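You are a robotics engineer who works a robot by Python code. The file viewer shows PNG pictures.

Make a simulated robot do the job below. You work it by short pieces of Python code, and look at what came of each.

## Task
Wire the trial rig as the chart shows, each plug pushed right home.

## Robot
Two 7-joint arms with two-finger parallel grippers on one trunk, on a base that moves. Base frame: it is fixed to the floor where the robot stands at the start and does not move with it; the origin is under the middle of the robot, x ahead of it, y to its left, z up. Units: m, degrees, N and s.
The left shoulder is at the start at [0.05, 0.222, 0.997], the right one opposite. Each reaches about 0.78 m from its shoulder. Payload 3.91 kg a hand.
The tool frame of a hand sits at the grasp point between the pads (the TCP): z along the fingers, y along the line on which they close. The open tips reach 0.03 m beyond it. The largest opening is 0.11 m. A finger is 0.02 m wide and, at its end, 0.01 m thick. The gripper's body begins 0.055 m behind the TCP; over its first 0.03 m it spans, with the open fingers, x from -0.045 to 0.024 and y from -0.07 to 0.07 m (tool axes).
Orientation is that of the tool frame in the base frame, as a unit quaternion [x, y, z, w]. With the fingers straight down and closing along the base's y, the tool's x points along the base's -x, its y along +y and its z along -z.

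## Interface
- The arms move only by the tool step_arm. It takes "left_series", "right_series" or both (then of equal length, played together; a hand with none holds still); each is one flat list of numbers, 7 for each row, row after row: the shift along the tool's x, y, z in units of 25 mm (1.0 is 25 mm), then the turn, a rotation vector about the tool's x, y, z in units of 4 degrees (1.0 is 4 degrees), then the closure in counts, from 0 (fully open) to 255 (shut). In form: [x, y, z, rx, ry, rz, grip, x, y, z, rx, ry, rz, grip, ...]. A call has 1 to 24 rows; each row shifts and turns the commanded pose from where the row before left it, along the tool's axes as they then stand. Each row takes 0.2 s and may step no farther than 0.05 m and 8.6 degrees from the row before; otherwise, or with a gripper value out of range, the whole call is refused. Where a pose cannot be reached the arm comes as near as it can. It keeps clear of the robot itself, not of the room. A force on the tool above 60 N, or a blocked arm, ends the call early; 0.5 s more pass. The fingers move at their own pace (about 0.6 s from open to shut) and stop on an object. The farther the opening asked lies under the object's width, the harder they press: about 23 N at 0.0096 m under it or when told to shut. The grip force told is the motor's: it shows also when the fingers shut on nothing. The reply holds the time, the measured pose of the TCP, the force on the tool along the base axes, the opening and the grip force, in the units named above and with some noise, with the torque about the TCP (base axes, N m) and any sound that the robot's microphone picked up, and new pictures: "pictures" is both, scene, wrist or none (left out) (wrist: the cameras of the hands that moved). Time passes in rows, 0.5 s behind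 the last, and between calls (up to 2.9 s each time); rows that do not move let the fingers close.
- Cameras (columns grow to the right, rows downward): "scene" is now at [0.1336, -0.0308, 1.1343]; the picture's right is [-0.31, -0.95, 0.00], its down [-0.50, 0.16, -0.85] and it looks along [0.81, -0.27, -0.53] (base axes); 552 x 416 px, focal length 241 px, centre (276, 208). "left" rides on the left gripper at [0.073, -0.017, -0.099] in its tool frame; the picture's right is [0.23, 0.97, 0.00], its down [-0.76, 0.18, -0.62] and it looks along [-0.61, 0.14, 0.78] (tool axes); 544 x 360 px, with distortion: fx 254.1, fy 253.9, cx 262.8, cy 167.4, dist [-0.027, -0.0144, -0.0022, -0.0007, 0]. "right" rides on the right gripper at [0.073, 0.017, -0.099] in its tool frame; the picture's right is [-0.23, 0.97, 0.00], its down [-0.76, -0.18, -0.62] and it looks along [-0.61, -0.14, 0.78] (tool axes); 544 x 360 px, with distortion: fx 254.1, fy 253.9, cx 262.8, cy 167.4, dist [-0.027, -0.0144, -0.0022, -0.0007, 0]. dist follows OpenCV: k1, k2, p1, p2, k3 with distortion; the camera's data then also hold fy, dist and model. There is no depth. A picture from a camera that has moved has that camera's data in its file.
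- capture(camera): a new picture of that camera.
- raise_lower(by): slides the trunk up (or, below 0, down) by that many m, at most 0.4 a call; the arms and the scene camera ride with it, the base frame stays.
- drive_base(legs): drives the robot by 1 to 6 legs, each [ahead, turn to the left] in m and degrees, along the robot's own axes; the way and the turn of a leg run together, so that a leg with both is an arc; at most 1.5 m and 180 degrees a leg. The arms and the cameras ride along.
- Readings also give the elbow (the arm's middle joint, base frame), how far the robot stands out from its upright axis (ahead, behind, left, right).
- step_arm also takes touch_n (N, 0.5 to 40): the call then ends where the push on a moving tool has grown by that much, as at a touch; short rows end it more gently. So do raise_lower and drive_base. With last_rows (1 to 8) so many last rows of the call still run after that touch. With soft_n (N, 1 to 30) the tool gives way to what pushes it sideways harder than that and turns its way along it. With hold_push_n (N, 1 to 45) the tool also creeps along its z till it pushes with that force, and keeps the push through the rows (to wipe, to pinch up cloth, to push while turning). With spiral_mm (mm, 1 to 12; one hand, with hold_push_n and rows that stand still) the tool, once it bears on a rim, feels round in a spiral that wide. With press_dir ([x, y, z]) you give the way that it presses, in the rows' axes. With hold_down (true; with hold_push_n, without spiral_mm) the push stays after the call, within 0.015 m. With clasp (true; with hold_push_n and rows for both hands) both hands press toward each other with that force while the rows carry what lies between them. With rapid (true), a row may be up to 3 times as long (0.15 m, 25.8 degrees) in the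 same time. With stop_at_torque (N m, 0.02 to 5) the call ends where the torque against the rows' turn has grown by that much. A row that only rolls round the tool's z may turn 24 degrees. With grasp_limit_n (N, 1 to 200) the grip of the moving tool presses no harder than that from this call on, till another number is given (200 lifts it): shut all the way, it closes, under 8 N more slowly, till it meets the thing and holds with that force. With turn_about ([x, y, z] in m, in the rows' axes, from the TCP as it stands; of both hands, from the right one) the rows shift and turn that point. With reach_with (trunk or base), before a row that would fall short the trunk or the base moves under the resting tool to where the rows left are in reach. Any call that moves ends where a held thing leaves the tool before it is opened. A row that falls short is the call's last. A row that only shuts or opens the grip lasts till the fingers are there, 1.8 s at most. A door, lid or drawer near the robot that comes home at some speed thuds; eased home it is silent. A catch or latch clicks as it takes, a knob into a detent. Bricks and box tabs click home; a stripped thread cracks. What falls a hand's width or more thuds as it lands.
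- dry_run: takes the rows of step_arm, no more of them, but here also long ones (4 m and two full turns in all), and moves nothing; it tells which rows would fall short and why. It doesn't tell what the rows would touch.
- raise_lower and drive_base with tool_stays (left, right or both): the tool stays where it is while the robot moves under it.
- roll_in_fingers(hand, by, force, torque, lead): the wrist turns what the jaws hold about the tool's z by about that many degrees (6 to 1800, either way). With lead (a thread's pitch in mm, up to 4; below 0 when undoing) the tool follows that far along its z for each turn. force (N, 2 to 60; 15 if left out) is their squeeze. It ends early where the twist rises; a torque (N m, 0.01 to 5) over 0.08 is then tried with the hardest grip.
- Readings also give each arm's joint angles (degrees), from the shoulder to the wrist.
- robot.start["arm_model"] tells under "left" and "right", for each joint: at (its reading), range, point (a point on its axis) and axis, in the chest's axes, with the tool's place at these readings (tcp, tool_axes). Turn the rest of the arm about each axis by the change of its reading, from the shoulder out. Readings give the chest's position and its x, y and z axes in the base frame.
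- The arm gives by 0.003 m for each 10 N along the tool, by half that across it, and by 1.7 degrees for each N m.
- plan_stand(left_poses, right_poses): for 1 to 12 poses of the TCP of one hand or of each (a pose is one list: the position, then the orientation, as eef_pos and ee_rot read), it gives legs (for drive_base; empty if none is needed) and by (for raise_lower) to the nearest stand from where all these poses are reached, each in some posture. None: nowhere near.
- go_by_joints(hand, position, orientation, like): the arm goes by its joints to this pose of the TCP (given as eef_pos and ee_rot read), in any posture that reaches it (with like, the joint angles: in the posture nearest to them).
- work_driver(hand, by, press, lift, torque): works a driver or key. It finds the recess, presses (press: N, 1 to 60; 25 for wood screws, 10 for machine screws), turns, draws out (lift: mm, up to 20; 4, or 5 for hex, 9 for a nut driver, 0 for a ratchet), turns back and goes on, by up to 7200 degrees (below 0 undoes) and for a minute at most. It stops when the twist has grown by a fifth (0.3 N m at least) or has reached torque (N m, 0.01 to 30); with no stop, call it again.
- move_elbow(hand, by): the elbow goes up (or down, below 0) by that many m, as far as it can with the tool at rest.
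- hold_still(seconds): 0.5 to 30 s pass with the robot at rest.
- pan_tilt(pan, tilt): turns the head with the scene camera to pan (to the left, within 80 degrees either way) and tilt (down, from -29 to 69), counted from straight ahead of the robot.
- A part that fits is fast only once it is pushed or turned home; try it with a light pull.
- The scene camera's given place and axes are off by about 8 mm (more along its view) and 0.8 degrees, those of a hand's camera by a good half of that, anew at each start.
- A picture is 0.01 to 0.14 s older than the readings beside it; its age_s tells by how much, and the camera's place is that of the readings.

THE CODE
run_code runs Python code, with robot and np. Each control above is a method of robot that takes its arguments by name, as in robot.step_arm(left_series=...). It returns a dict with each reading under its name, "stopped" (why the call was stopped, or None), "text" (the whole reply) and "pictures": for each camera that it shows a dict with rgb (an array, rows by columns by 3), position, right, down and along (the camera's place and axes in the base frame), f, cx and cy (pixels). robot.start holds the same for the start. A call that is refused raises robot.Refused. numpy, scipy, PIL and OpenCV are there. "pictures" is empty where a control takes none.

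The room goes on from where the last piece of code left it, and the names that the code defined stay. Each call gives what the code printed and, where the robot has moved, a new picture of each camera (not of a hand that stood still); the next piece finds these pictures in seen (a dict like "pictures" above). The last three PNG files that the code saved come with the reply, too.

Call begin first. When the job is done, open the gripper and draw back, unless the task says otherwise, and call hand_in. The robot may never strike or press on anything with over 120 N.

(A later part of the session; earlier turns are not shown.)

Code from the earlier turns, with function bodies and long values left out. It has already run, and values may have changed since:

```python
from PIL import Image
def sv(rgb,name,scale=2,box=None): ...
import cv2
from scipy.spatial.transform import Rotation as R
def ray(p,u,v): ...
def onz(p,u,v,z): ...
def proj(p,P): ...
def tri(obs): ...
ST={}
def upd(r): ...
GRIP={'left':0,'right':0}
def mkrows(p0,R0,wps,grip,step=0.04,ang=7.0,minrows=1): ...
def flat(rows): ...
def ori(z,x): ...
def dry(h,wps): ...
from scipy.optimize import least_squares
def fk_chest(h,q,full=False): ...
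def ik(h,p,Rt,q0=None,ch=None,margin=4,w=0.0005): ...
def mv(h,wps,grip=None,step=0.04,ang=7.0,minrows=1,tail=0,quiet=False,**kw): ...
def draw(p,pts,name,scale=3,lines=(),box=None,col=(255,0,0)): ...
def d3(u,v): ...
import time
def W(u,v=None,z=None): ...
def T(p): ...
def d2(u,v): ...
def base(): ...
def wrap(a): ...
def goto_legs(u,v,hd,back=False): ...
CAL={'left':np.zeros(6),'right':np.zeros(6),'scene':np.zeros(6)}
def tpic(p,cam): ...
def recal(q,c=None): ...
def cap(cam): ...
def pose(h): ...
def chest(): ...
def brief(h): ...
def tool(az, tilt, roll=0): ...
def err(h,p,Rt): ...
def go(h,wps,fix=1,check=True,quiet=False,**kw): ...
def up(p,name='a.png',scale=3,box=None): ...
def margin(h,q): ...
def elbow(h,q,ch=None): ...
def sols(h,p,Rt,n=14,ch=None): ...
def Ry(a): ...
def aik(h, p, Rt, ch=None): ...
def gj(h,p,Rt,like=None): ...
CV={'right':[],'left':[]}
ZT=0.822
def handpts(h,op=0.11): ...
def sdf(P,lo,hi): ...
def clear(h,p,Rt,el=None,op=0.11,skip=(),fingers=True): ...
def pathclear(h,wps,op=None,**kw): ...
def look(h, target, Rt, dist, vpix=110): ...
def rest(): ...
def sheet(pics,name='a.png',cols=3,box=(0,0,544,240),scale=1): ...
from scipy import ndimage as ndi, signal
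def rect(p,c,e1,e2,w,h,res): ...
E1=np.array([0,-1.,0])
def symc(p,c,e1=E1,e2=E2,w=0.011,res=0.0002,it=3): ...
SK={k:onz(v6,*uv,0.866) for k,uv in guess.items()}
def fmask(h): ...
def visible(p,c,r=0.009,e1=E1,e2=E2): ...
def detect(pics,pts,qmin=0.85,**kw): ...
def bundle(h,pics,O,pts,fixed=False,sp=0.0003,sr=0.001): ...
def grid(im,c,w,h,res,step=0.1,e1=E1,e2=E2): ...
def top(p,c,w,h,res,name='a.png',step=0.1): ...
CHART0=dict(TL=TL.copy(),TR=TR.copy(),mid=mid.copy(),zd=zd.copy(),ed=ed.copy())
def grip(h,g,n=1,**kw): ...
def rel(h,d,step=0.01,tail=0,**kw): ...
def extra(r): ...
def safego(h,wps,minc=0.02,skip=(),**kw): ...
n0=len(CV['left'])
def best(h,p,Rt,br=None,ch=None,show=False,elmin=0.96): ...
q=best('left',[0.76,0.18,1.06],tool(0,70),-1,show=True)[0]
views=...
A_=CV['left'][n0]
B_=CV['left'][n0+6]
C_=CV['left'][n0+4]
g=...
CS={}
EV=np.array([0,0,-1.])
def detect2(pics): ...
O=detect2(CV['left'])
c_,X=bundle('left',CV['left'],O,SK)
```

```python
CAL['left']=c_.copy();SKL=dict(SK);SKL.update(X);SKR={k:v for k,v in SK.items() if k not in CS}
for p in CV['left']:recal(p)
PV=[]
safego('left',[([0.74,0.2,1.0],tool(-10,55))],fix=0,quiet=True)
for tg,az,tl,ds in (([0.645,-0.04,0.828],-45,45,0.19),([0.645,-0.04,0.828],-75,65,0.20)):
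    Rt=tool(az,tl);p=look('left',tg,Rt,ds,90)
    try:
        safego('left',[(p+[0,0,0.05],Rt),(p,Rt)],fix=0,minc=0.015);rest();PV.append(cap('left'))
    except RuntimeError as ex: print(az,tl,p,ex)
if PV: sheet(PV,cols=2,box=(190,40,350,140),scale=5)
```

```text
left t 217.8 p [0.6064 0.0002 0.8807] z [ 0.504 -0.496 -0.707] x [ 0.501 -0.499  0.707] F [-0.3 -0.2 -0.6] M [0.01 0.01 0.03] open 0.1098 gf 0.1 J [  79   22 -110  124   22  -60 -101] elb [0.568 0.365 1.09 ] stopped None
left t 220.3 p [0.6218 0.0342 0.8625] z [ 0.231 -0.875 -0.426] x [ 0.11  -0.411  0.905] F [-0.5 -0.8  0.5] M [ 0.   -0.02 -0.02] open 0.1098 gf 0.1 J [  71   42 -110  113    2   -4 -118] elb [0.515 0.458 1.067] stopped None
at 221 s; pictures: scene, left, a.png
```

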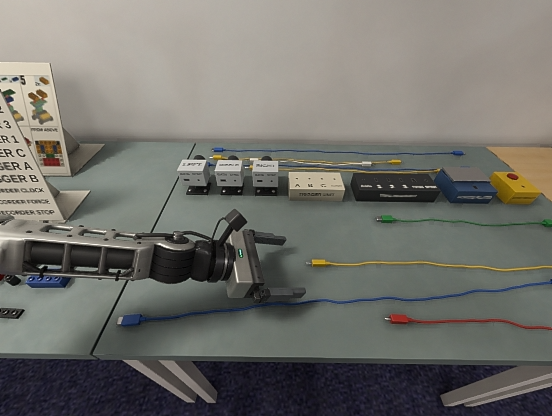

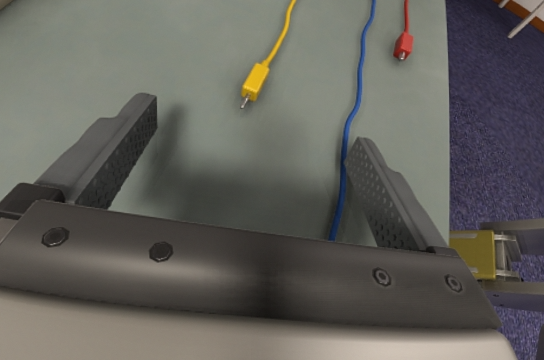

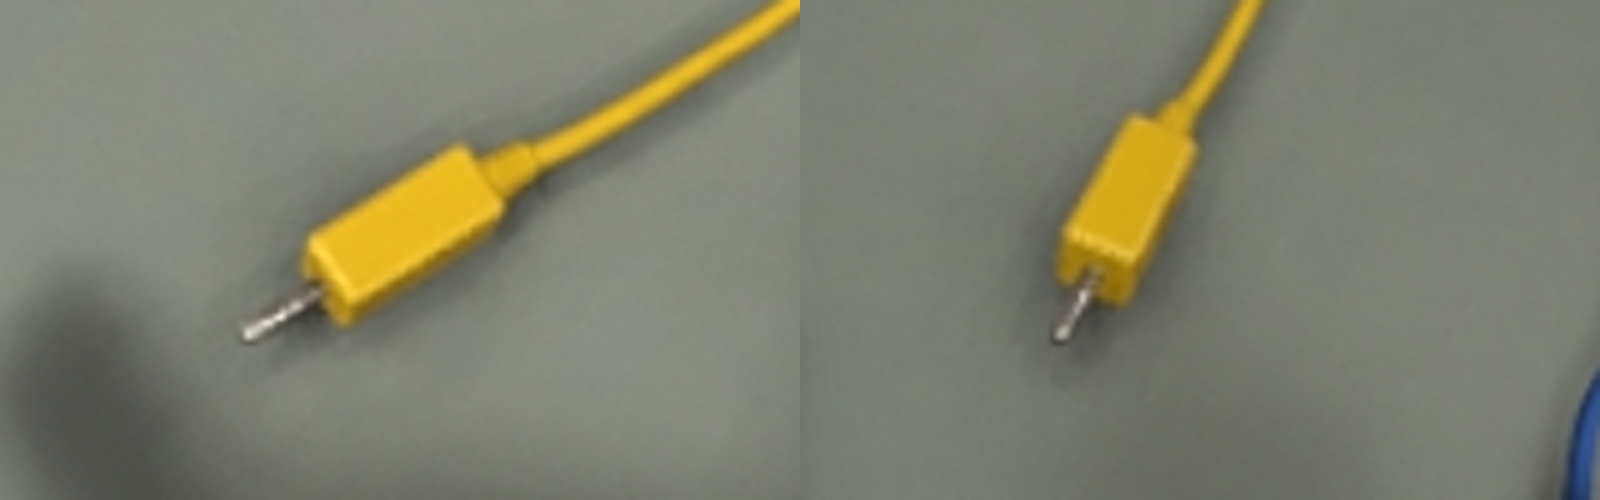

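```python
def dz(u,v,box,sc,col=0,row=0):
    w=(box[2]-box[0])*sc;h=(box[3]-box[1])*sc
    return (box[0]+(u-col*w+0.5)/sc-0.5,box[1]+(v-row*h+0.5)/sc-0.5)
bx=(190,40,350,140)
pts=dict(tip=((247,334),(1059,337)),base=((322,291),(1096,275)),fl=((308,235),(1065,229)),fr=((354,292),(1141,254)),bl=((466,143),(1132,113)),br=((506,202),(1198,143)),frb=((348,325),(1129,308)),rel=((533,156),(1183,106)))
Y={}
for k,(a_,b_) in pts.items():
    Y[k],e=tri([(PV[0],*dz(*a_,bx,5)),(PV[1],*dz(*b_,bx,5,1))]);print(k,Y[k],round(e[0],4))
print('w',np.linalg.norm(Y['fl']-Y['fr']),'L',np.linalg.norm(Y['fr']-Y['br']),np.linalg.norm(Y['fl']-Y['bl']),'pin',np.linalg.norm(Y['tip']-Y['base']))
safego('left',[([0.64,0.06,0.95],tool(-60,50)),([0.72,0.12,0.90],tool(-45,0))],fix=0,grip=255)
go('left',[([0.72,0.12,0.865],tool(-45,0))])
r=rel('left',[0,0,-0.018],step=0.001,touch_n=2.5)
rest();brief('left');FC={'left':cap('left')}
```

```text
tip [ 0.6472 -0.0215  0.8281] 0.0002
base [ 0.6464 -0.0336  0.8291] 0.0001
fl [ 0.6526 -0.0351  0.8338] 0.0003
fr [ 0.6418 -0.035   0.8355] 0.0008
bl [ 0.6522 -0.0621  0.8331] 0.0
br [ 0.6417 -0.0616  0.8335] 0.0005
frb [ 0.6413 -0.0357  0.8231] 0.0006
rel [ 0.6463 -0.0707  0.8307] 0.0
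w 0.01096497099783941 L 0.02666471886103841 0.0270687205271702 pin 0.012166994398472644
left t 223.6 p [0.7224 0.1184 0.9003] z [ 0.004 -0.001 -1.   ] x [ 0.709 -0.705  0.004] F [ 0.1  0.2 -0.2] M [0.03 0.   0.  ] open 0.0 gf 17.5 J [ 107   15 -126   85  112  -61 -165] elb [0.574 0.33  1.218] stopped None
left t 225.3 p [0.7197 0.1198 0.8655] z [-0.003 -0.001 -1.   ] x [ 0.708 -0.706 -0.001] F [-0.3 -0.4 -0.6] M [0.02 0.01 0.01] open 0.0 gf 17.9 J [ 100   16 -123   84  104  -62 -163] elb [0.582 0.34  1.186] stopped None
left t 229.2 p [0.7198 0.121  0.8498] z [-0.001 -0.004 -1.   ] x [ 0.708 -0.706  0.002] F [ 0.4 -0.3  1.8] M [-0.01 -0.   -0.01] open 0.0 gf 18.5 J [  96   17 -120   83  101  -63 -163] elb [0.582 0.339 1.169] stopped None
left t 229.7 p [0.7198 0.121  0.8498] z [-0.003 -0.001 -1.   ] x [ 0.708 -0.706 -0.001] F [ 0.1 -0.3  2.5] M [-0.    0.01  0.02] open 0.0 gf 18.1 J [  96   17 -120   83  101  -63 -163] elb [0.582 0.339 1.169] stopped None
at 230 s; pictures: scene, left
```

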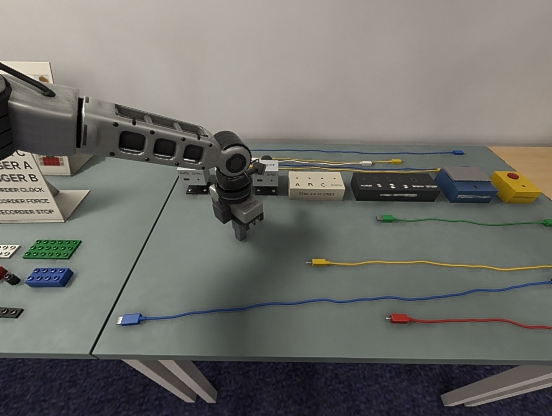

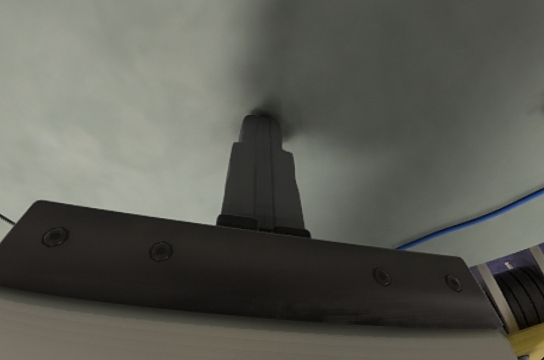

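```python
rel('left',[0,0,0.06],step=0.02,quiet=True)
grip('left',0);rest()
FO={'left':cap('left'),'right':cap('right')}
def camtool(h):
    # calibrated camera in the tool frame
    q=dict(FO[h]);p,Rt=FOP[h]
    q['raw_t']=Rt.inv().apply(q['raw_t']-p);q['raw_R']=Rt.inv()*q['raw_R']
    return recal(q)
FOP={h:pose(h) for h in FO}
for h in FO:
    q=camtool(h);print(h,q['raw_t'],q['raw_R'].as_matrix().T.round(4).tolist(),q['position'],ST[h+'_opening'])
ims=[]
for h,boxes in(('left',[(115,80,185,150),(325,120,395,190)]),('right',[(115,125,185,195),(335,75,405,145)])):
    for b in boxes:
        im=FO[h]['rgb'][b[1]:b[3],b[0]:b[2]];im=(np.clip(im/150.,0,1)**0.8*255).astype(np.uint8)
        ims.append(cv2.resize(im,None,fx=8,fy=8,interpolation=cv2.INTER_CUBIC))
Image.fromarray(np.vstack([np.hstack(ims[:2]),np.hstack(ims[2:])])).save('a.png')
```

```text
left [ 0.0739 -0.0166 -0.0996] [[0.2264, 0.974, 0.0002], [-0.7618, 0.1772, -0.6231], [-0.607, 0.141, 0.7821]] [ 0.0744 -0.0135 -0.0961] 0.1101
right [ 0.0746  0.0164 -0.0999] [[-0.2278, 0.9737, 0.0005], [-0.7623, -0.178, -0.6223], [-0.6059, -0.1421, 0.7828]] [ 0.0703  0.0211 -0.0933] 0.11
at 232 s; pictures: scene, left, a.png
```

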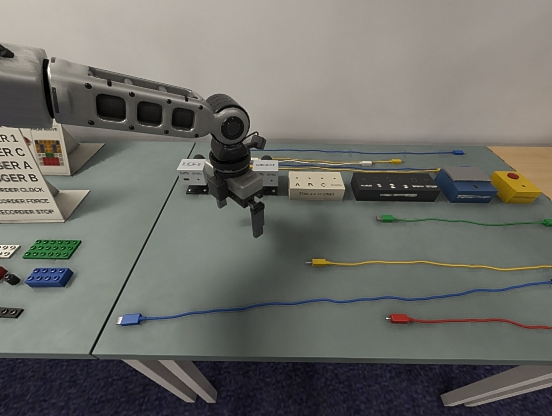

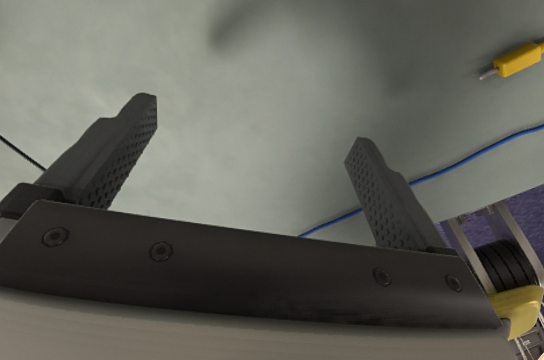

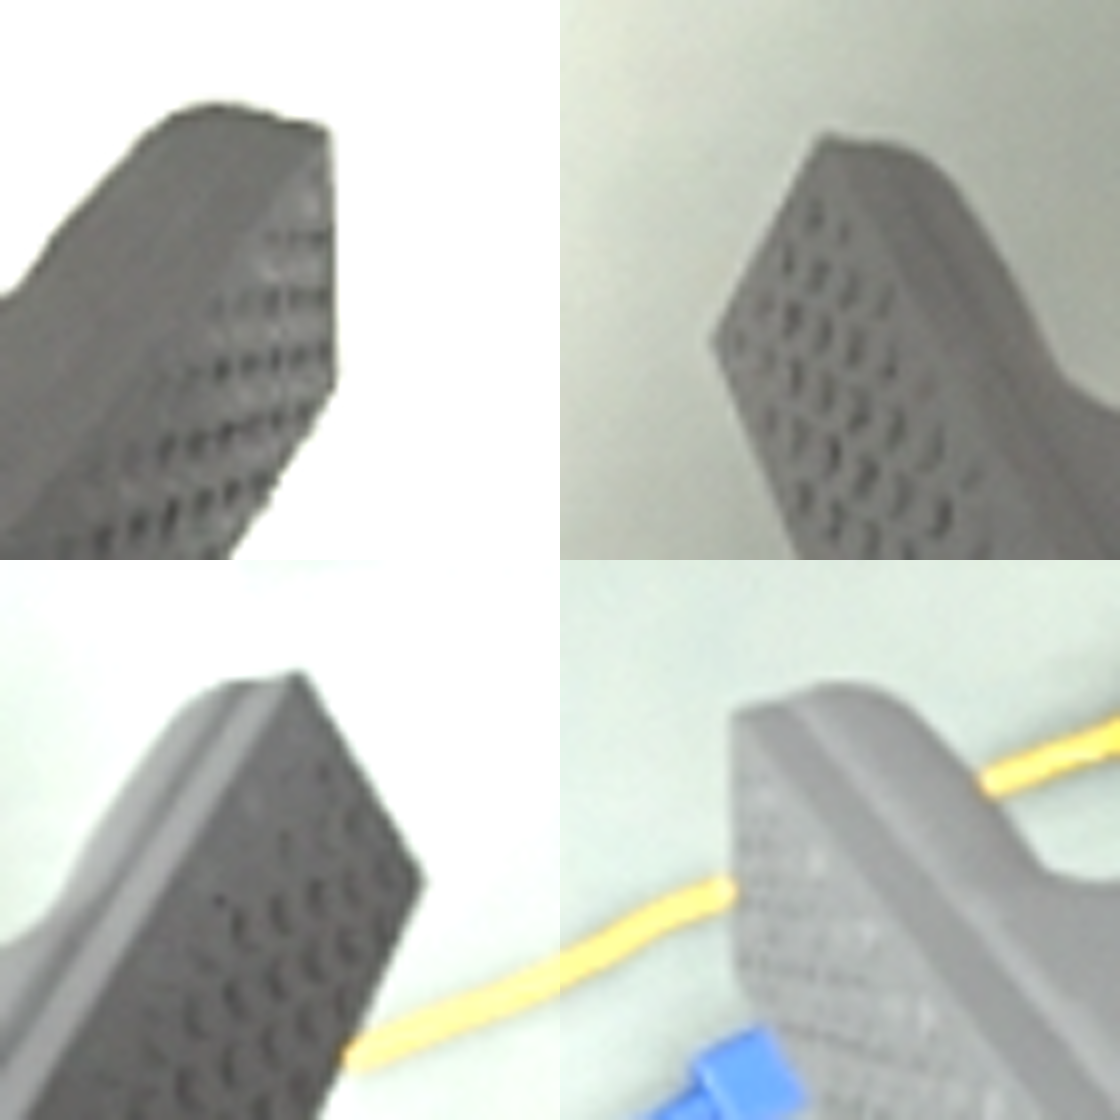

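```python
def d8(u,v,b,c,r_): return (b[0]+(u-560*c+0.5)/8-0.5,b[1]+(v-560*r_+0.5)/8-0.5)
FP={'left':[(d8(329,128,(115,80),0,0),-1,1),(d8(337,388,(115,80),0,0),-1,-1),(d8(822,131,(325,120),1,0),1,1),(d8(710,341,(325,120),1,0),1,-1)],
    'right':[(d8(300,669,(115,125),0,1),-1,1),(d8(427,882,(115,125),0,1),-1,-1),(d8(730,714,(335,75),1,1),1,1),(d8(732,977,(335,75),1,1),1,-1)]}
for h in FP:
    q=camtool(h)
    for uv,sy,sx in FP[h]:
        o,d=ray(q,*uv);print(h,o+d*(sy*0.055-o[1])/d[1])
L=[]
for i in range(10):
    r=upd(robot.step_arm(left_series=[0]*6+[0],right_series=[0]*6+[0]));a=cap('left');p,Rt=pose('left')
    im=a['rgb'].astype(float);m=np.clip(im[30:100,470:544,0]-im[30:100,470:544,2]-40,0,60);m[:,62:]=0;cy,cx=ndi.center_of_mass(m)
    t_,_=fk_chest('left',ST['left_joint angles'])
    L.append(np.r_[p*1000,np.degrees(Rt.as_rotvec()),a['raw_t']*1000,np.degrees(a['raw_R'].as_rotvec()),cx,cy,(chest()[0]+chest()[1]@t_)*1000])
L=np.array(L);print((L-L.mean(0)).round(2))
```

```text
left [ 0.0104 -0.055   0.0287]
left [-0.0092 -0.055   0.0285]
left [0.0132 0.055  0.0241]
left [-0.0057  0.055   0.024 ]
right [ 0.0123 -0.055   0.0262]
right [-0.0069 -0.055   0.0263]
right [0.0115 0.055  0.0271]
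right [-0.0077  0.055   0.0275]
[[ 0.07  0.1   0.08 -0.    0.    0.   -0.01  0.09  0.09  0.01 -0.    0.01
  -0.03 -0.03  0.    0.    0.09]
 [ 0.08 -0.    0.08 -0.    0.    0.    0.   -0.01 -0.01  0.01  0.    0.
   0.17  0.24  0.    0.   -0.01]
 [-0.02 -0.01 -0.02 -0.    0.    0.    0.   -0.01 -0.01 -0.    0.   -0.
  -0.01 -0.03  0.    0.   -0.01]
 [-0.02 -0.01 -0.02 -0.    0.    0.    0.   -0.01 -0.01 -0.   -0.   -0.
   0.02  0.03  0.    0.   -0.01]
 [-0.02 -0.01 -0.02 -0.    0.    0.    0.   -0.01 -0.01 -0.   -0.   -0.
  -0.03 -0.05  0.    0.   -0.01]
 [-0.02 -0.01 -0.02 -0.    0.    0.    0.   -0.01 -0.01 -0.   -0.   -0.
  -0.   -0.02  0.    0.   -0.01]
 [-0.02 -0.01 -0.02 -0.    0.    0.    0.   -0.01 -0.01 -0.   -0.   -0.
   0.    0.03  0.    0.   -0.01]
 [-0.02 -0.01 -0.02 -0.    0.    0.    0.   -0.01 -0.01 -0.    0.   -0.
  -0.08 -0.14  0.    0.   -0.01]
 [-0.02 -0.01 -0.02 -0.    0.    0.    0.   -0.01 -0.01 -0.    0.    0.
   0.02  0.06  0.    0.   -0.01]
 [-0.02 -0.01 -0.02 -0.    0.    0.    0.   -0.01 -0.01  0.   -0.    0.
  -0.06 -0.1   0.    0.   -0.01]]
at 236 s; pictures: scene
```

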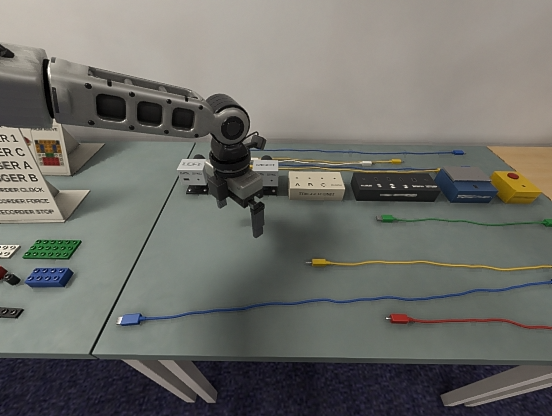

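```python
MOUNT={}
for h,sg in(('left',-1),('right',1)):
    M=np.array([[-sg*0.2271,0.9739,0],[-0.7620,-sg*0.1777,-0.6227],[-0.6065,-sg*0.1414,0.7824]]).T
    MOUNT[h]=(np.array([0.0732,sg*0.017,-0.099]),R.from_matrix(M))
def camtool(h,c=None):
    q=dict(FO[h]);q['raw_t'],q['raw_R']=MOUNT[h];return recal(q,c)
OB={'left':detect2(CV['left']),'right':detect(CV['right'],SKR)}
def jointfit(sp,sr,verbose=True):
    ks=sorted(SKL);allp=[(h,i) for h in OB for i in range(len(CV[h]))];n=len(allp)
    idx={k:j for j,k in enumerate(ks)}
    grp=[(h,i,np.array([idx[o[1]] for o in OB[h] if o[0]==i],int),np.array([o[2] for o in OB[h] if o[0]==i])) for h,i in allp]
    def f(x,det=False):
        C={'left':x[:6],'right':x[6:12]};L,hw=x[12:14];D=x[14:14+6*n].reshape(n,6);X=x[14+6*n:].reshape(-1,3);out=[];fo=[]
        for (h,i,ii,uv),d in zip(grp,D):
            if len(ii): out.append((proj(recal(dict(CV[h][i]),C[h]+d),X[ii])-uv).ravel()/0.2)
        for h in FP:
            q=camtool(h,C[h]);fo.append((proj(q,[[sx*hw,sy*0.055,L] for _,sy,sx in FP[h]])-np.array([u for u,_,_ in FP[h]])).ravel()/0.5)
        if det: return np.concatenate(out)*0.2,np.concatenate(fo)*0.5,D
        return np.r_[np.concatenate(out),np.concatenate(fo),(D[:,:3]/sr).ravel(),(D[:,3:]/sp).ravel()]
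    x0=np.r_[CAL['left'],CAL['right'],0.0275,0.0097,np.zeros(6*n),np.ravel([SKL[k] for k in ks])]
    s_=least_squares(f,x0,x_scale=0.001,loss='soft_l1',max_nfev=25);x=s_.x
    a,b,D=f(x,True);print('px rms',a.std().round(3),'finger',b.round(1),'perview rms',D.std(0),'L,hw',x[12:14]);print(x[:6],x[6:12])
    return x[:6],x[6:12],{k:x[14+6*n:].reshape(-1,3)[j] for j,k in enumerate(ks)}
t0=time.time()
_=jointfit(0.00002,0.00005)
cl,cr,X=jointfit(0.0005,0.001);print(time.time()-t0)
for k in X:print(k,X[k],((_[2][k]-X[k])*1000).round(1))
```

```text
px rms 0.622 finger [-0.4 -0.2 -0.2 -0.3 -3.1 -0.4 -2.9 -0.5 -0.2  0.8 -0.1  0.7 -1.7  0.5
 -1.4  1.1] perview rms [0. 0. 0. 0. 0. 0.] L,hw [0.0287 0.0097]
[-0.0073 -0.0005  0.0079  0.0033 -0.0016  0.0036] [-0.0033 -0.0017  0.0079  0.0062 -0.0025  0.0078]
px rms 0.047 finger [-0.  -0.1  0.1 -0.2 -0.4  0.3 -0.3  0.2  0.3  0.4  0.1  0.3 -0.4 -0.1
 -0.2  0.2] perview rms [0.0004 0.0005 0.0006 0.0006 0.0006 0.0005] L,hw [0.0277 0.0096]
[-0.007   0.0023  0.0077  0.0019 -0.0014  0.0047] [ 0.0037  0.0017  0.0081  0.0052 -0.0007  0.0077]
38.383896350860596
LD [0.8683 0.2728 0.8731] [-0.6 -0.7  1.3]
LS [0.8678 0.2418 0.8731] [-0.9 -0.6  1.4]
MD [0.8667 0.1777 0.8733] [-1.1 -0.6  1.4]
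MS [0.8661 0.1468 0.8734] [-1.1 -0.5  1.3]
RD [0.8652 0.0828 0.8735] [-0.3 -0.6  0.8]
RS [0.8647 0.0519 0.8735] [-0.6 -0.5  0.9]
fp [ 0.8557 -0.4818  0.864 ] [ 0.3  0.  -0.1]
r1 [ 0.8891 -0.2315  0.862 ] [ 0.  -0.2  0.1]
r2 [ 0.8887 -0.2655  0.862 ] [ 0.  -0.2  0.1]
r3 [ 0.8882 -0.2995  0.862 ] [0.1 0.  0. ]
rCLK [ 0.8896 -0.1975  0.8619] [-0.  -0.4  0.2]
rF [ 0.8877 -0.3334  0.8621] [-0.  -0.2 -0.5]
rS [ 0.8872 -0.3674  0.8621] [ 0.1 -0.3 -0.6]
sr [ 0.8599 -0.6116  0.8641] [ 0.1 -1.  -2.2]
tA [ 0.8922 -0.0164  0.8619] [-0.3 -0.4  0.9]
tB [ 0.8917 -0.0504  0.8619] [-0.2 -0.4  0.7]
tC [ 0.8912 -0.0844  0.8619] [-0.2 -0.5  0.6]
tCLK [ 0.8907 -0.1185  0.8619] [-0.2 -0.5  0.5]
at 236 s; pictures: none, as the robot has not moved
```

```python
CAL['left']=cl.copy();CAL['right']=cr.copy();SK=dict(X);TIP=0.0277;YAW=-0.81
import pickle;pickle.dump(dict(CAL=CAL,SK=SK,CHART0=CHART0),open('state.pkl','wb'))
for h in CV:
    for p in CV[h]:recal(p)
for p in PV:recal(p)
safego('left',[([0.68,0.15,0.97],tool(-45,25))],fix=0,quiet=True)
PB=[]
for tg,az,tl,ro,ds in (([0.525,0.30,0.828],-20,20,0,0.21),([0.525,0.30,0.828],-20,10,60,0.21),([0.525,0.30,0.828],20,10,0,0.21)):
    Rt=tool(az,tl,ro);p=look('left',tg,Rt,ds,90);print(p);best('left',p,Rt,-1,show=True);best('left',p,Rt,1,show=True)
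brief('left')
```

```text
[0.4973 0.3103 0.9192]
[0.5101 0.3024 0.9227]
[0.5125 0.2956 0.923 ]
left t 237.1 p [0.6783 0.1506 0.9718] z [ 0.302 -0.297 -0.906] x [ 0.642 -0.639  0.423] F [ 0.2 -0.4 -0.9] M [-0.02 -0.    0.02] open 0.1101 gf 0.1 J [ 112   43 -117  119   85  -51 -148] elb [0.509 0.462 1.228] stopped None
at 237 s; pictures: scene, left
```

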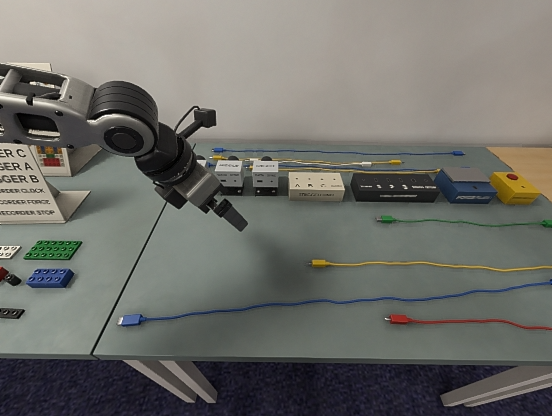

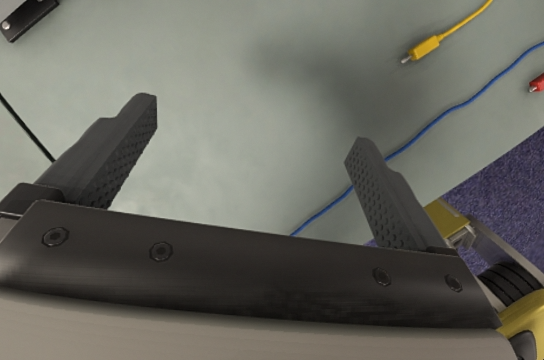

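```python
safego('left',[([0.66,0.30,1.12],tool(-20,50))],fix=0,quiet=True)
PR=[]
for tg,az,tl,ro,ds in (([0.785,-0.2,0.828],0,45,0,0.19),([0.785,-0.2,0.828],60,55,0,0.2),([0.785,-0.2,0.828],30,20,0,0.2),([0.60,-0.52,0.828],-70,50,0,0.19),([0.60,-0.52,0.828],-30,25,0,0.2),([0.60,-0.52,0.828],30,15,0,0.2),([0.54,-0.18,0.828],70,50,0,0.2),([0.54,-0.18,0.828],50,20,0,0.2)):
    Rt=tool(az,tl,ro);p=look('right',tg,Rt,ds,90)
    try:
        p0=pose('right')[0]
        safego('right',([((p+p0)/2+[0,0,0.05],Rt)] if np.linalg.norm(p-p0)>0.15 else [])+[(p,Rt)],fix=0,minc=0.015,quiet=True);rest();PR.append(cap('right'));print('ok',tg)
    except RuntimeError as ex: print(az,tl,p,ex)
bx=(200,45,320,135)
if PR: sheet(PR,cols=3,box=bx,scale=4.5)
brief('right')
```

```text
ok [0.785, -0.2, 0.828]
ok [0.785, -0.2, 0.828]
ok [0.785, -0.2, 0.828]
ok [0.6, -0.52, 0.828]
ok [0.6, -0.52, 0.828]
ok [0.6, -0.52, 0.828]
ok [0.54, -0.18, 0.828]
DRY: right hand would fall short: row 2 (row 2: joint 4 at its end (1 is at the shoulder); short by 0.007 m and 5.0 degrees; the last pose is in reach with the trunk moved by 0.05 m; with reach_with the robot looks for a place from which the rows are in reach)
50 20 [ 0.5204 -0.2024  0.9093] not in reach
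right t 261.3 p [ 0.5177 -0.24    0.8834] z [ 0.261  0.718 -0.645] x [0.221 0.606 0.764] F [-0.1  0.3 -0.9] M [ 0.    0.   -0.02] open 0.11 gf 0.0 J [  94  107 -124  126  -54   43  -81] elb [ 0.22  -0.461  1.124] stopped None
at 261 s; pictures: scene, right, left, a.png
```

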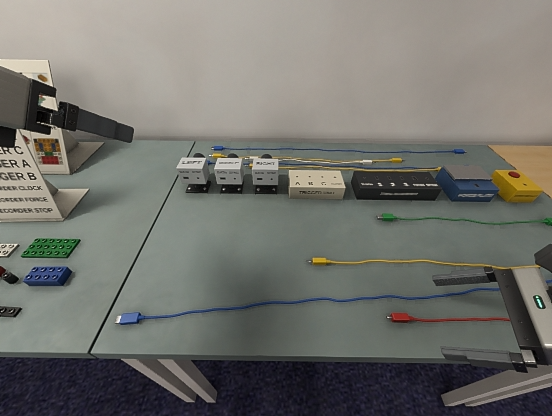

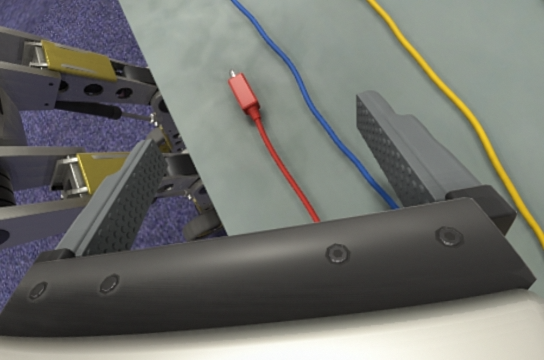

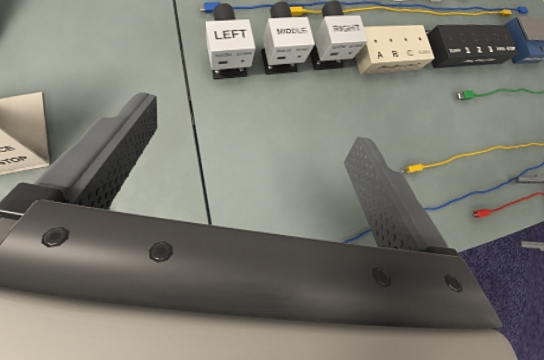

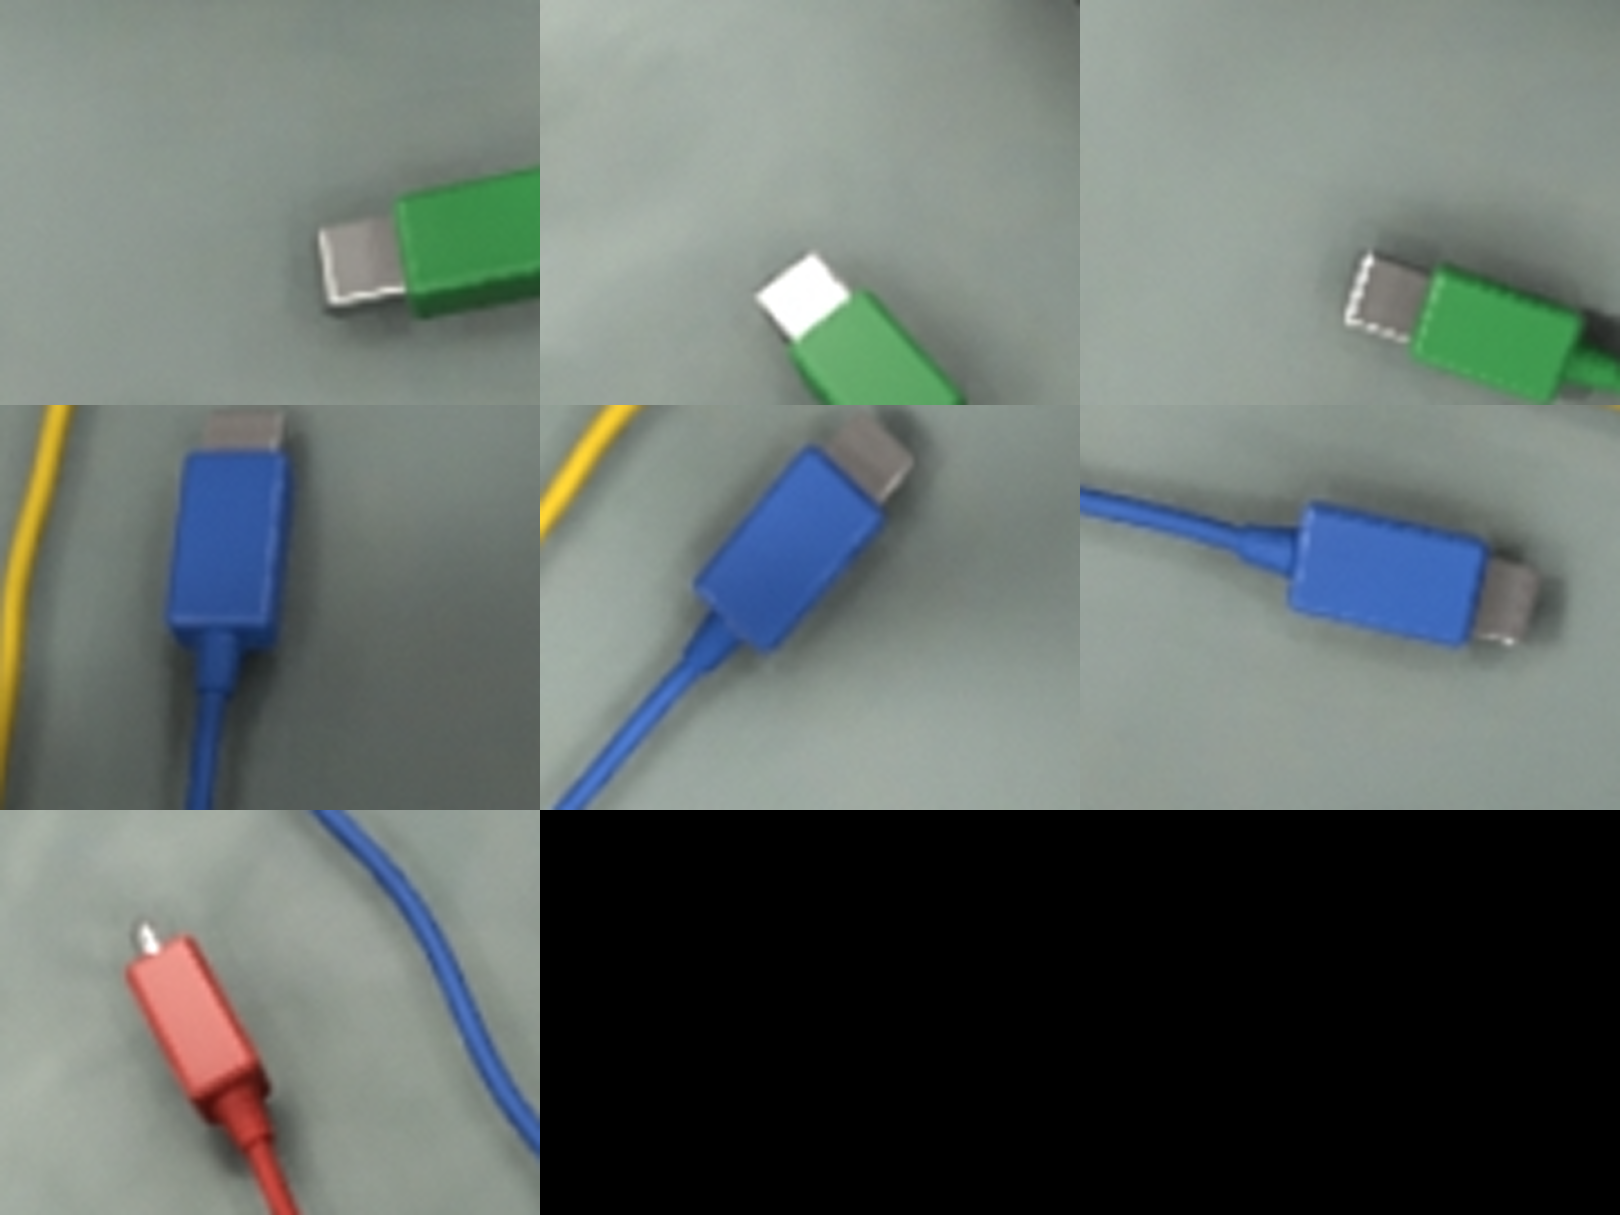

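```python
from scipy.spatial import ConvexHull
DIM={'yellow':dict(L=0.028,W=0.012,H=0.012,pl=0.012,pw=0.0035,ph=0.0035),'white':dict(L=0.028,W=0.012,H=0.012,pl=0.012,pw=0.0035,ph=0.0035),
     'blue':dict(L=0.030,W=0.018,H=0.009,pl=0.010,pw=0.012,ph=0.0045),'green':dict(L=0.026,W=0.016,H=0.013,pl=0.012,pw=0.0117,ph=0.008),'red':dict(L=0.028,W=0.013,H=0.013,pl=0.010,pw=0.0055,ph=0.0055)}
def score(rgb,col):
    im=rgb.astype(float);r,g,b=im[...,0],im[...,1],im[...,2];s_=r+g+b+30
    if col=='yellow': x=(np.minimum(r,g*1.15)-b)/s_;lo,hi=0.08,0.24
    elif col=='blue': x=(b-(r+g)/2)/s_;lo,hi=0.02,0.17
    elif col=='green': x=(g-np.maximum(r,b))/s_;lo,hi=0.05,0.15
    elif col=='red': x=(r-np.maximum(g,b))/s_;lo,hi=0.03,0.18
    else:
        x=np.minimum(np.minimum(r,g),b*1.1);lo,hi=WHITE
    return np.clip((x-lo)/(hi-lo),0,1)
WHITE=(150,195)
def boxpts(x0,x1,w,h): return np.array([[x,y,z] for x in(x0,x1) for y in(-w/2,w/2) for z in(-h/2,h/2)])
_an=np.linspace(0,2*np.pi,8,endpoint=False)
def cyl(x0,r0,x1,r1): return np.array([[x,r*np.cos(a),r*np.sin(a)] for x,r in((x0,r0),(x1,r1)) for a in _an])
def polysd(uv,X,Y):
    eq=ConvexHull(uv).equations
    return (eq[:,0,None,None]*X+eq[:,1,None,None]*Y+eq[:,2,None,None]).max(0)
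def plugparts(D):
    L=D['L'];return boxpts(-L/2,L/2,D['W'],D['H']),cyl(-L/2,0.0036,-L/2-0.009,0.0027),boxpts(L/2,L/2+D['pl'],D['pw'],D['ph']),cyl(-L/2-0.007,0.005,-L/2-0.05,0.022)
def fingerparts(op):
    return [np.array([[x,s_*(op/2+y),z] for x in(-0.0098,0.0098) for y in(0,th) for z in(z0,z1)]) for s_ in(-1,1) for z0,z1,th in((TIP,0.0,0.0095),(0.002,-0.05,0.016))]
class View:
    def __init__(s_,p,col,c,Rp,D,occ=(),pad=10):
        s_.p=p;uv=proj(p,c+Rp.apply(np.vstack(plugparts(D)[:3])))
        x0,y0=np.maximum(np.floor(uv.min(0))-pad,0).astype(int);x1,y1=np.minimum(np.ceil(uv.max(0))+pad,[p['rgb'].shape[1],p['rgb'].shape[0]]).astype(int)
        s_.box=(x0,y0,x1,y1);s_.Y,s_.X=np.mgrid[y0:y1,x0:x1].astype(float)
        s_.S=score(p['rgb'][y0:y1,x0:x1],col);s_.occ=occ;s_.setw(c,Rp,D,pad)
    def setw(s_,c,Rp,D,band):
        b,rl,pin,wire=[polysd(proj(s_.p,c+Rp.apply(P)),s_.X,s_.Y) for P in plugparts(D)]
        s_.w=((np.minimum(b,rl)<band)&((wire>0)|(b<1.5))).astype(float)
        if band<6: s_.w*=~((pin<1.5)&s_.pinfront(c,Rp,D))
        for P in s_.occ: s_.w*=polysd(proj(s_.p,P),s_.X,s_.Y)>0.5
    def pinfront(s_,c,Rp,D): return bool((s_.p['position']-(c+Rp.apply([D['L']/2,0,0])))@Rp.apply([1,0,0])>0)
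    def res(s_,c,Rp,D,soft):
        b,rl=[polysd(proj(s_.p,c+Rp.apply(P)),s_.X,s_.Y) for P in plugparts(D)[:2]]
        M=1/(1+np.exp(np.clip(np.minimum(b,rl)/soft,-30,30)))
        return ((M-s_.S)*s_.w).ravel()
def fitplug(pics,col,f,x0,sig,occ=None,stages=((2.0,10),(0.8,5),(0.4,3))):
    # f(x)->(c,Rp,D)
    x=np.array(x0,float);x0=x.copy();sig=np.array(sig,float)
    for soft,band in stages:
        V=[View(p,col,*f(x),occ=occ[i] if occ else (),pad=max(band,6)) for i,p in enumerate(pics)]
        for v in V:v.setw(*f(x),band)
        def g(y):
            c,Rp,D=f(y);return np.concatenate([v.res(c,Rp,D,soft) for v in V]+[0.5*(y-x0)/sig])
        s_=least_squares(g,x,x_scale=sig,diff_step=None,loss='soft_l1',f_scale=0.3,max_nfev=25);x=s_.x
    return x,np.sqrt((s_.fun**2).sum()/sum(v.w.sum() for v in V))
def Rz(a): return R.from_euler('z',a,degrees=True)
def overlay(pics,c,Rp,D,name='a.png',half=45,sc=5,marks=()):
    ims=[]
    for p in pics:
        ce=proj(p,c+Rp.apply([0.005,0,0]))[0];x0,y0=int(ce[0])-half,int(ce[1])-half
        im=cv2.warpAffine(p['rgb'],np.array([[sc,0,(0.5-x0)*sc-0.5],[0,sc,(0.5-y0)*sc-0.5]],float),(2*half*sc,2*half*sc),flags=cv2.INTER_CUBIC)
        def px(P): return np.round(((proj(p,P)-[x0,y0]+0.5)*sc-0.5)*16).astype(int)
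        for P in(plugparts(D)[0],plugparts(D)[2]):
            uv=px(c+Rp.apply(P))
            for i in range(8):
                for j in range(i):
                    if bin(i^j).count('1')==1: cv2.line(im,tuple(map(int,uv[i])),tuple(map(int,uv[j])),(255,0,255),1,cv2.LINE_AA,4)
        for m in marks: cv2.circle(im,tuple(map(int,px(m)[0])),32,(0,255,255),-1,cv2.LINE_AA,4)
        ims.append(im)
    im=np.hstack(ims)
    if name: Image.fromarray(im).save(name)
    return im
rows=[]
for col,pics,g0 in(('yellow',PV,(0.647,-0.048,90)),('green',PR[:3],(0.777,-0.228,90)),('blue',PR[3:6],(0.612,-0.523,-80)),('red',PR[6:],(0.537,-0.172,90))):
    def f(x):
        D=dict(DIM[col],L=x[3],W=x[4],H=x[5]);return np.array([x[0],x[1],ZT+x[5]/2]),Rz(x[2]),D
    D0=DIM[col]
    x,e=fitplug(pics,col,f,list(g0)+[D0['L'],D0['W'],D0['H']],[0.01,0.01,15,0.002,0.002,0.001],stages=((3,16),(2.0,10),(0.8,5),(0.4,3)))
    print(col,x,round(e,3));rows.append(overlay(pics,*f(x),name=None,half=40,sc=4))
wmax=max(r_.shape[1] for r_ in rows)
Image.fromarray(np.vstack([np.hstack([rows[0],rows[1]]),np.hstack([rows[2],rows[3],np.zeros_like(rows[3])])])).save('a.png')
```

```text
yellow [ 0.6472 -0.0475 89.3411  0.0272  0.0116  0.0108] 0.092
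green [ 0.7745 -0.2343 88.381   0.0249  0.0149  0.0122] 0.147
blue [  0.6058  -0.5286 -85.0613   0.0299   0.017    0.0065] 0.223
red [ 0.5329 -0.1767 87.6055  0.0251  0.0128  0.0133] 0.117
at 261 s; pictures: a.png
```

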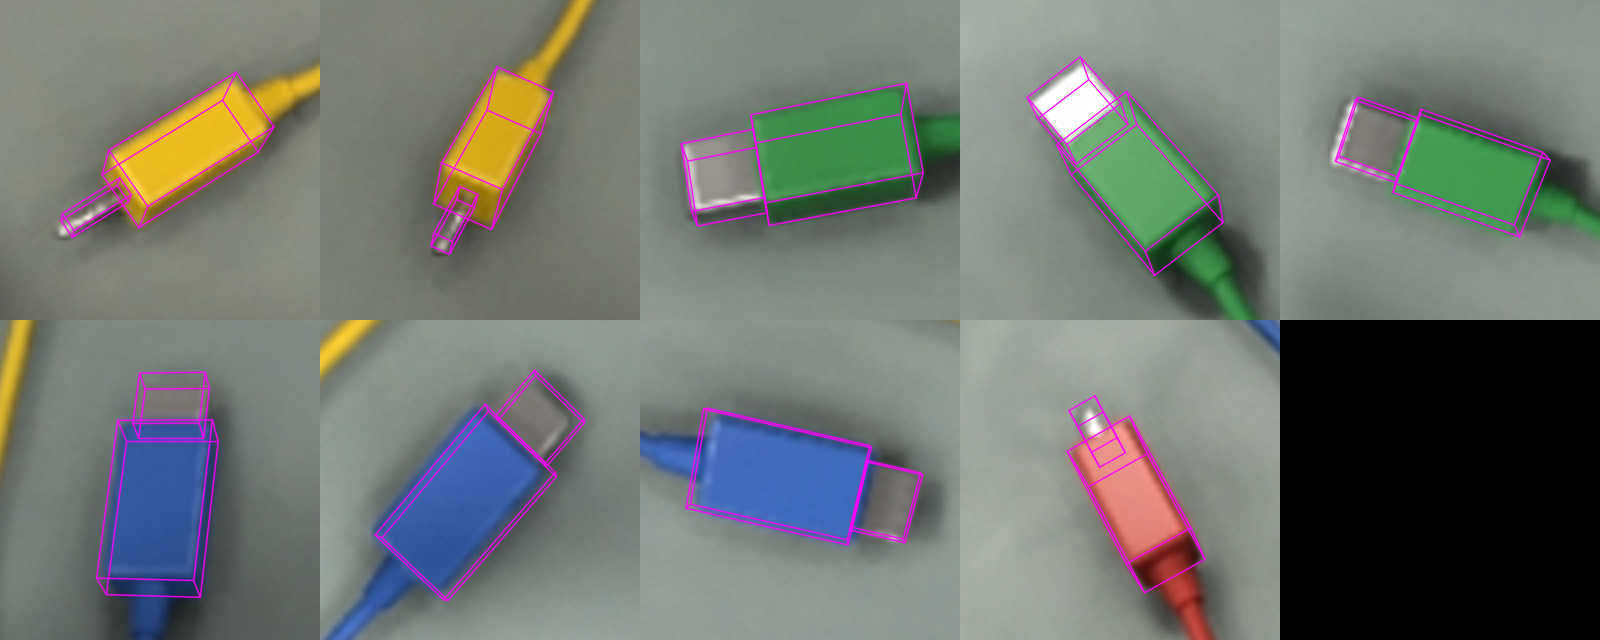

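```python
DIM['yellow'].update(L=0.027,W=0.0113,H=0.011,pl=0.0138);DIM['white']=dict(DIM['yellow'])
DIM['green'].update(L=0.025,W=0.015,H=0.0125,pl=0.0125);DIM['blue'].update(L=0.029,W=0.0165,H=0.008,pl=0.010);DIM['red'].update(L=0.025,W=0.013,H=0.013,pl=0.0095)
HW=0.0097
def graspPose(c,yaw,D,tau,back=0.004,gap=0.0008):
    a=Rz(yaw).apply([1,0,0]);t=np.radians(tau);Rt=tool(yaw,tau)
    p=np.array([c[0],c[1],0.])+a*(D['L']/2-back-(TIP*np.sin(t)+HW*np.cos(t)))
    p[2]=ZT+gap+TIP*np.cos(t)+HW*abs(np.sin(t))
    return p,Rt
def inhand(p,Rt,c,Rp): return Rt.inv().apply(c-p),Rt.inv()*Rp
def sockR(k,az=None):
    # plug frame when seated. top sockets: az = direction of the plug's n axis (the side on which the hand is)
    if k in CS: return Rz(YAW)
    n=Rz(az).apply([1,0,0]);a=np.array([0,0,-1.]);return R.from_matrix(np.stack([a,np.cross(n,a),n],1))
def insPose(k,IH,D,out,az=None):
    # TCP pose with the plug's shoulder 'out' in front of the socket's face
    Rp=sockR(k,az);c=SK[k]-Rp.apply([D['L']/2+out,0,0]);Rt=Rp*IH[1].inv()
    return c-Rt.apply(IH[0]),Rt
def mkch(u,v,hd,z): return np.array([u,v,z]),Rz(hd).as_matrix()
def rep(h,poses,ch=None):
    for n,(p,Rt) in poses:
        s_=n+': '
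        for br in(1,-1):
            b=best(h,p,Rt,br,ch)
            s_+=('  none' if b is None else '  %s m%.0f elz%.2f d%.3f'%(b[0].round().astype(int),b[2],b[1][2],b[3]))
        print(s_)
D=DIM['yellow'];c=np.array([0.6472,-0.0475,ZT+0.0055])
for tau in(30,45):
    G=graspPose(c,89.3,D,tau);IH=inhand(*G,c,Rz(89.3))
    rep('right',[('pick',G),('ins',insPose('MS',IH,D,0))]);rep('left',[('pick',G),('ins',insPose('MS',IH,D,0))])
c=np.array([0.65,-0.42,ZT+0.0055]);G=graspPose(c,-90,D,45);IH=inhand(*G,c,Rz(-90))
rep('right',[('pick',G)]+[('tA az%d'%az,insPose('tA',IH,D,0,az)) for az in(-90,-120,-150,180)])
```

```text
pick:   [  86   48 -110  108  -80   44  -39] m36 elz1.12 d0.377  [ 39  42 -50 108  76 -78 140] m32 elz0.97 d0.377
ins:   [  80  -15  -90   42 -125   69   63] m8 elz1.09 d0.561  [  80  -15  -90   42   55  -69 -117] m8 elz1.09 d0.561
pick:   none  none
ins:   [  86   24  -99   80 -119   64   65] m45 elz1.12 d0.475  [  82   24  -93   80   57  -67 -117] m47 elz1.10 d0.475
pick:   [  80   54 -108  105  -60   36  -64] m39 elz1.10 d0.389  [  80   54 -108  105  120  -36  116] m39 elz1.10 d0.389
ins:   [  73   -9  -88   57 -150   71   77] m14 elz1.06 d0.533  [  73   -9  -88   57   30  -71 -103] m14 elz1.06 d0.533
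pick:   none  none
ins:   [  96   23 -120   90 -137   53   94] m27 elz1.16 d0.441  [  78   28  -95   90   35  -64 -102] m51 elz1.08 d0.441
pick:   [  93   59 -125  101 -126   91  142] m22 elz1.14 d0.404  [  93   59 -125  101   54  -91  -38] m22 elz1.14 d0.404
tA az-90:   none  none
tA az-120:   [  84   24 -104   56  -51   37  130] m42 elz1.11 d0.536  [ 78  25 -91  56 115 -42 -45] m48 elz1.08 d0.536
tA az-150:   [  90   25 -112   76 -114   28 -139] m33 elz1.13 d0.486  [ 78  28 -93  76  59 -38  31] m51 elz1.08 d0.486
tA az180:   [  90   16 -112   76 -134   53  -95] m30 elz1.13 d0.485  [ 75  18 -89  76  34 -63  71] m41 elz1.07 d0.485
at 261 s; pictures: none, as the robot has not moved
```

```python
def cnt(op): return float(np.clip(255*(1-op/0.11),0,255))
def campose(q):
    # TCP pose derived from the hand camera's own pose data
    t,Rm=MOUNT[q['cam']];Rt=q['raw_R']*Rm.inv();return q['raw_t']-Rt.apply(t),Rt
def snap(h):
    q=cap(h);p1,R1=pose(h);p2,R2=campose(q);q['dp']=p2-p1
    q['tcp']=((p1+p2)/2,R2);q['op']=ST[h+'_opening']
    q['raw_t']=q['tcp'][0]+R2.apply(MOUNT[h][0]);return recal(q)
def occl(q):
    p,Rt=q['tcp'];return [p+Rt.apply(P) for P in fingerparts(q['op'])]
def fitflat(pics,col,u,v,yaw,occ=None,coarse=True):
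    D=DIM[col];f=lambda x:(np.array([x[0],x[1],ZT+D['H']/2]),Rz(x[2]),D)
    x,e=fitplug(pics,col,f,[u,v,yaw],[0.01,0.01,15],occ=occ,stages=(((3,16),) if coarse else ())+((2.0,10),(0.8,5),(0.4,3)))
    return f(x)[0],x[2],e
h='right';col='yellow';D=DIM[col];tau=35
c=np.array([0.6472,-0.0475,ZT+0.0055]);yaw=89.3
G=graspPose(c,yaw,D,tau)
safego(h,[([0.58,-0.15,0.92],tool(85,40)),(G[0]+[0,0,0.025],G[1])],grip=cnt(0.028),minc=0.015)
rest();a=snap(h);c,yaw,e=fitflat([a],col,c[0],c[1],yaw);print(c,yaw,e,a['dp'])
overlay([a],c,Rz(yaw),D);
```

```text
right t 263.4 p [ 0.6449 -0.0618  0.875 ] z [ 0.007  0.573 -0.82 ] x [0.012 0.819 0.573] F [-0.5  0.3 -0.2] M [ 0.01  0.03 -0.02] open 0.0286 gf 0.0 J [  94   50 -117  109  -69   38  -46] elb [ 0.497 -0.389  1.148] stopped None
[ 0.6478 -0.0493  0.8275] 89.47872916042287 0.1260154847179154 [0.0019 0.0007 0.0003]
at 264 s; pictures: scene, right, a.png
```

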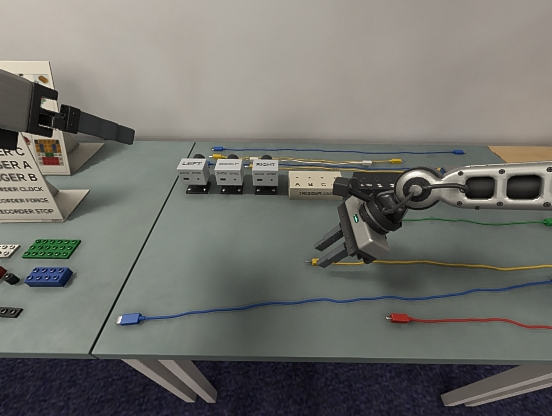

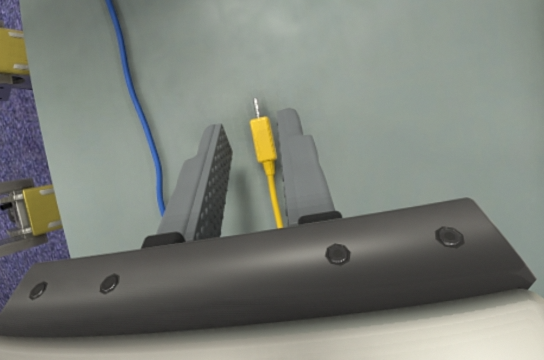

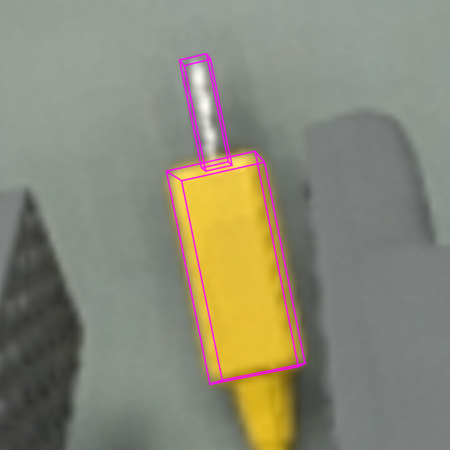

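```python
def mvfrom(h,frm,wps,step=0.01,ang=4.0,tail=0,grip=None,minrows=1,**kw):
    if grip is not None: GRIP[h]=grip
    rows=mkrows(frm[0],frm[1],wps,GRIP[h],step,ang,minrows)+[[0]*6+[GRIP[h]]]*tail
    for i in range(0,len(rows),24):
        r=upd(robot.step_arm(**{h+'_series':flat(rows[i:i+24])},**kw))
        if r['stopped']: break
    return r
def force(h): return T(ST[h+'_wrist_force'])
G=graspPose(c,yaw,D,tau,gap=0.003)
r=mvfrom(h,a['tcp'],[(G[0]+[0,0,0.012],G[1]),G],touch_n=4);brief(h)
r=rel(h,[0,0,-0.006],step=0.0007,touch_n=2.5)
rest();brief(h)
a2=snap(h);c2,yaw2,e=fitflat([a2],col,c[0],c[1],yaw,occ=[occl(a2)]);print(c2,yaw2,e,a2['dp'],'want',graspPose(c2,yaw2,D,tau,gap=0)[0],'is',a2['tcp'][0])
```

```text
right t 265.1 p [ 0.6485 -0.0624  0.8549] z [ 0.001  0.573 -0.82 ] x [0.005 0.819 0.573] F [ 0.  -0.4  0.1] M [-0.01  0.01  0.03] open 0.0286 gf 0.2 J [  91   48 -117  107  -69   37  -49] elb [ 0.503 -0.383  1.138] stopped None
right t 267.6 p [ 0.6493 -0.0612  0.8508] z [ 0.001  0.573 -0.82 ] x [0.005 0.819 0.573] F [-0.2 -0.5  0.7] M [-0.04  0.03  0.02] open 0.0285 gf 0.1 J [  90   48 -117  106  -69   36  -49] elb [ 0.502 -0.384  1.133] stopped stopped in row 9 (right hand): the force on the tool changed by as much as was asked; the commanded pose now lies on the row's line, as far along as the tool got
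right t 268.1 p [ 0.6496 -0.0611  0.8508] z [ 0.003  0.574 -0.819] x [0.004 0.819 0.574] F [ 0.5  0.2 -0.2] M [-0.01  0.01  0.01] open 0.0286 gf 0.0 J [  90   48 -117  106  -69   36  -49] elb [ 0.502 -0.384  1.133] stopped None
[ 0.6481 -0.0491  0.8275] 89.69637793516021 0.13019949067333653 [-0.0014  0.0002 -0.0005] want [ 0.648  -0.0634  0.8503] is [ 0.6489 -0.061   0.8506]
at 268 s; pictures: scene, right
```

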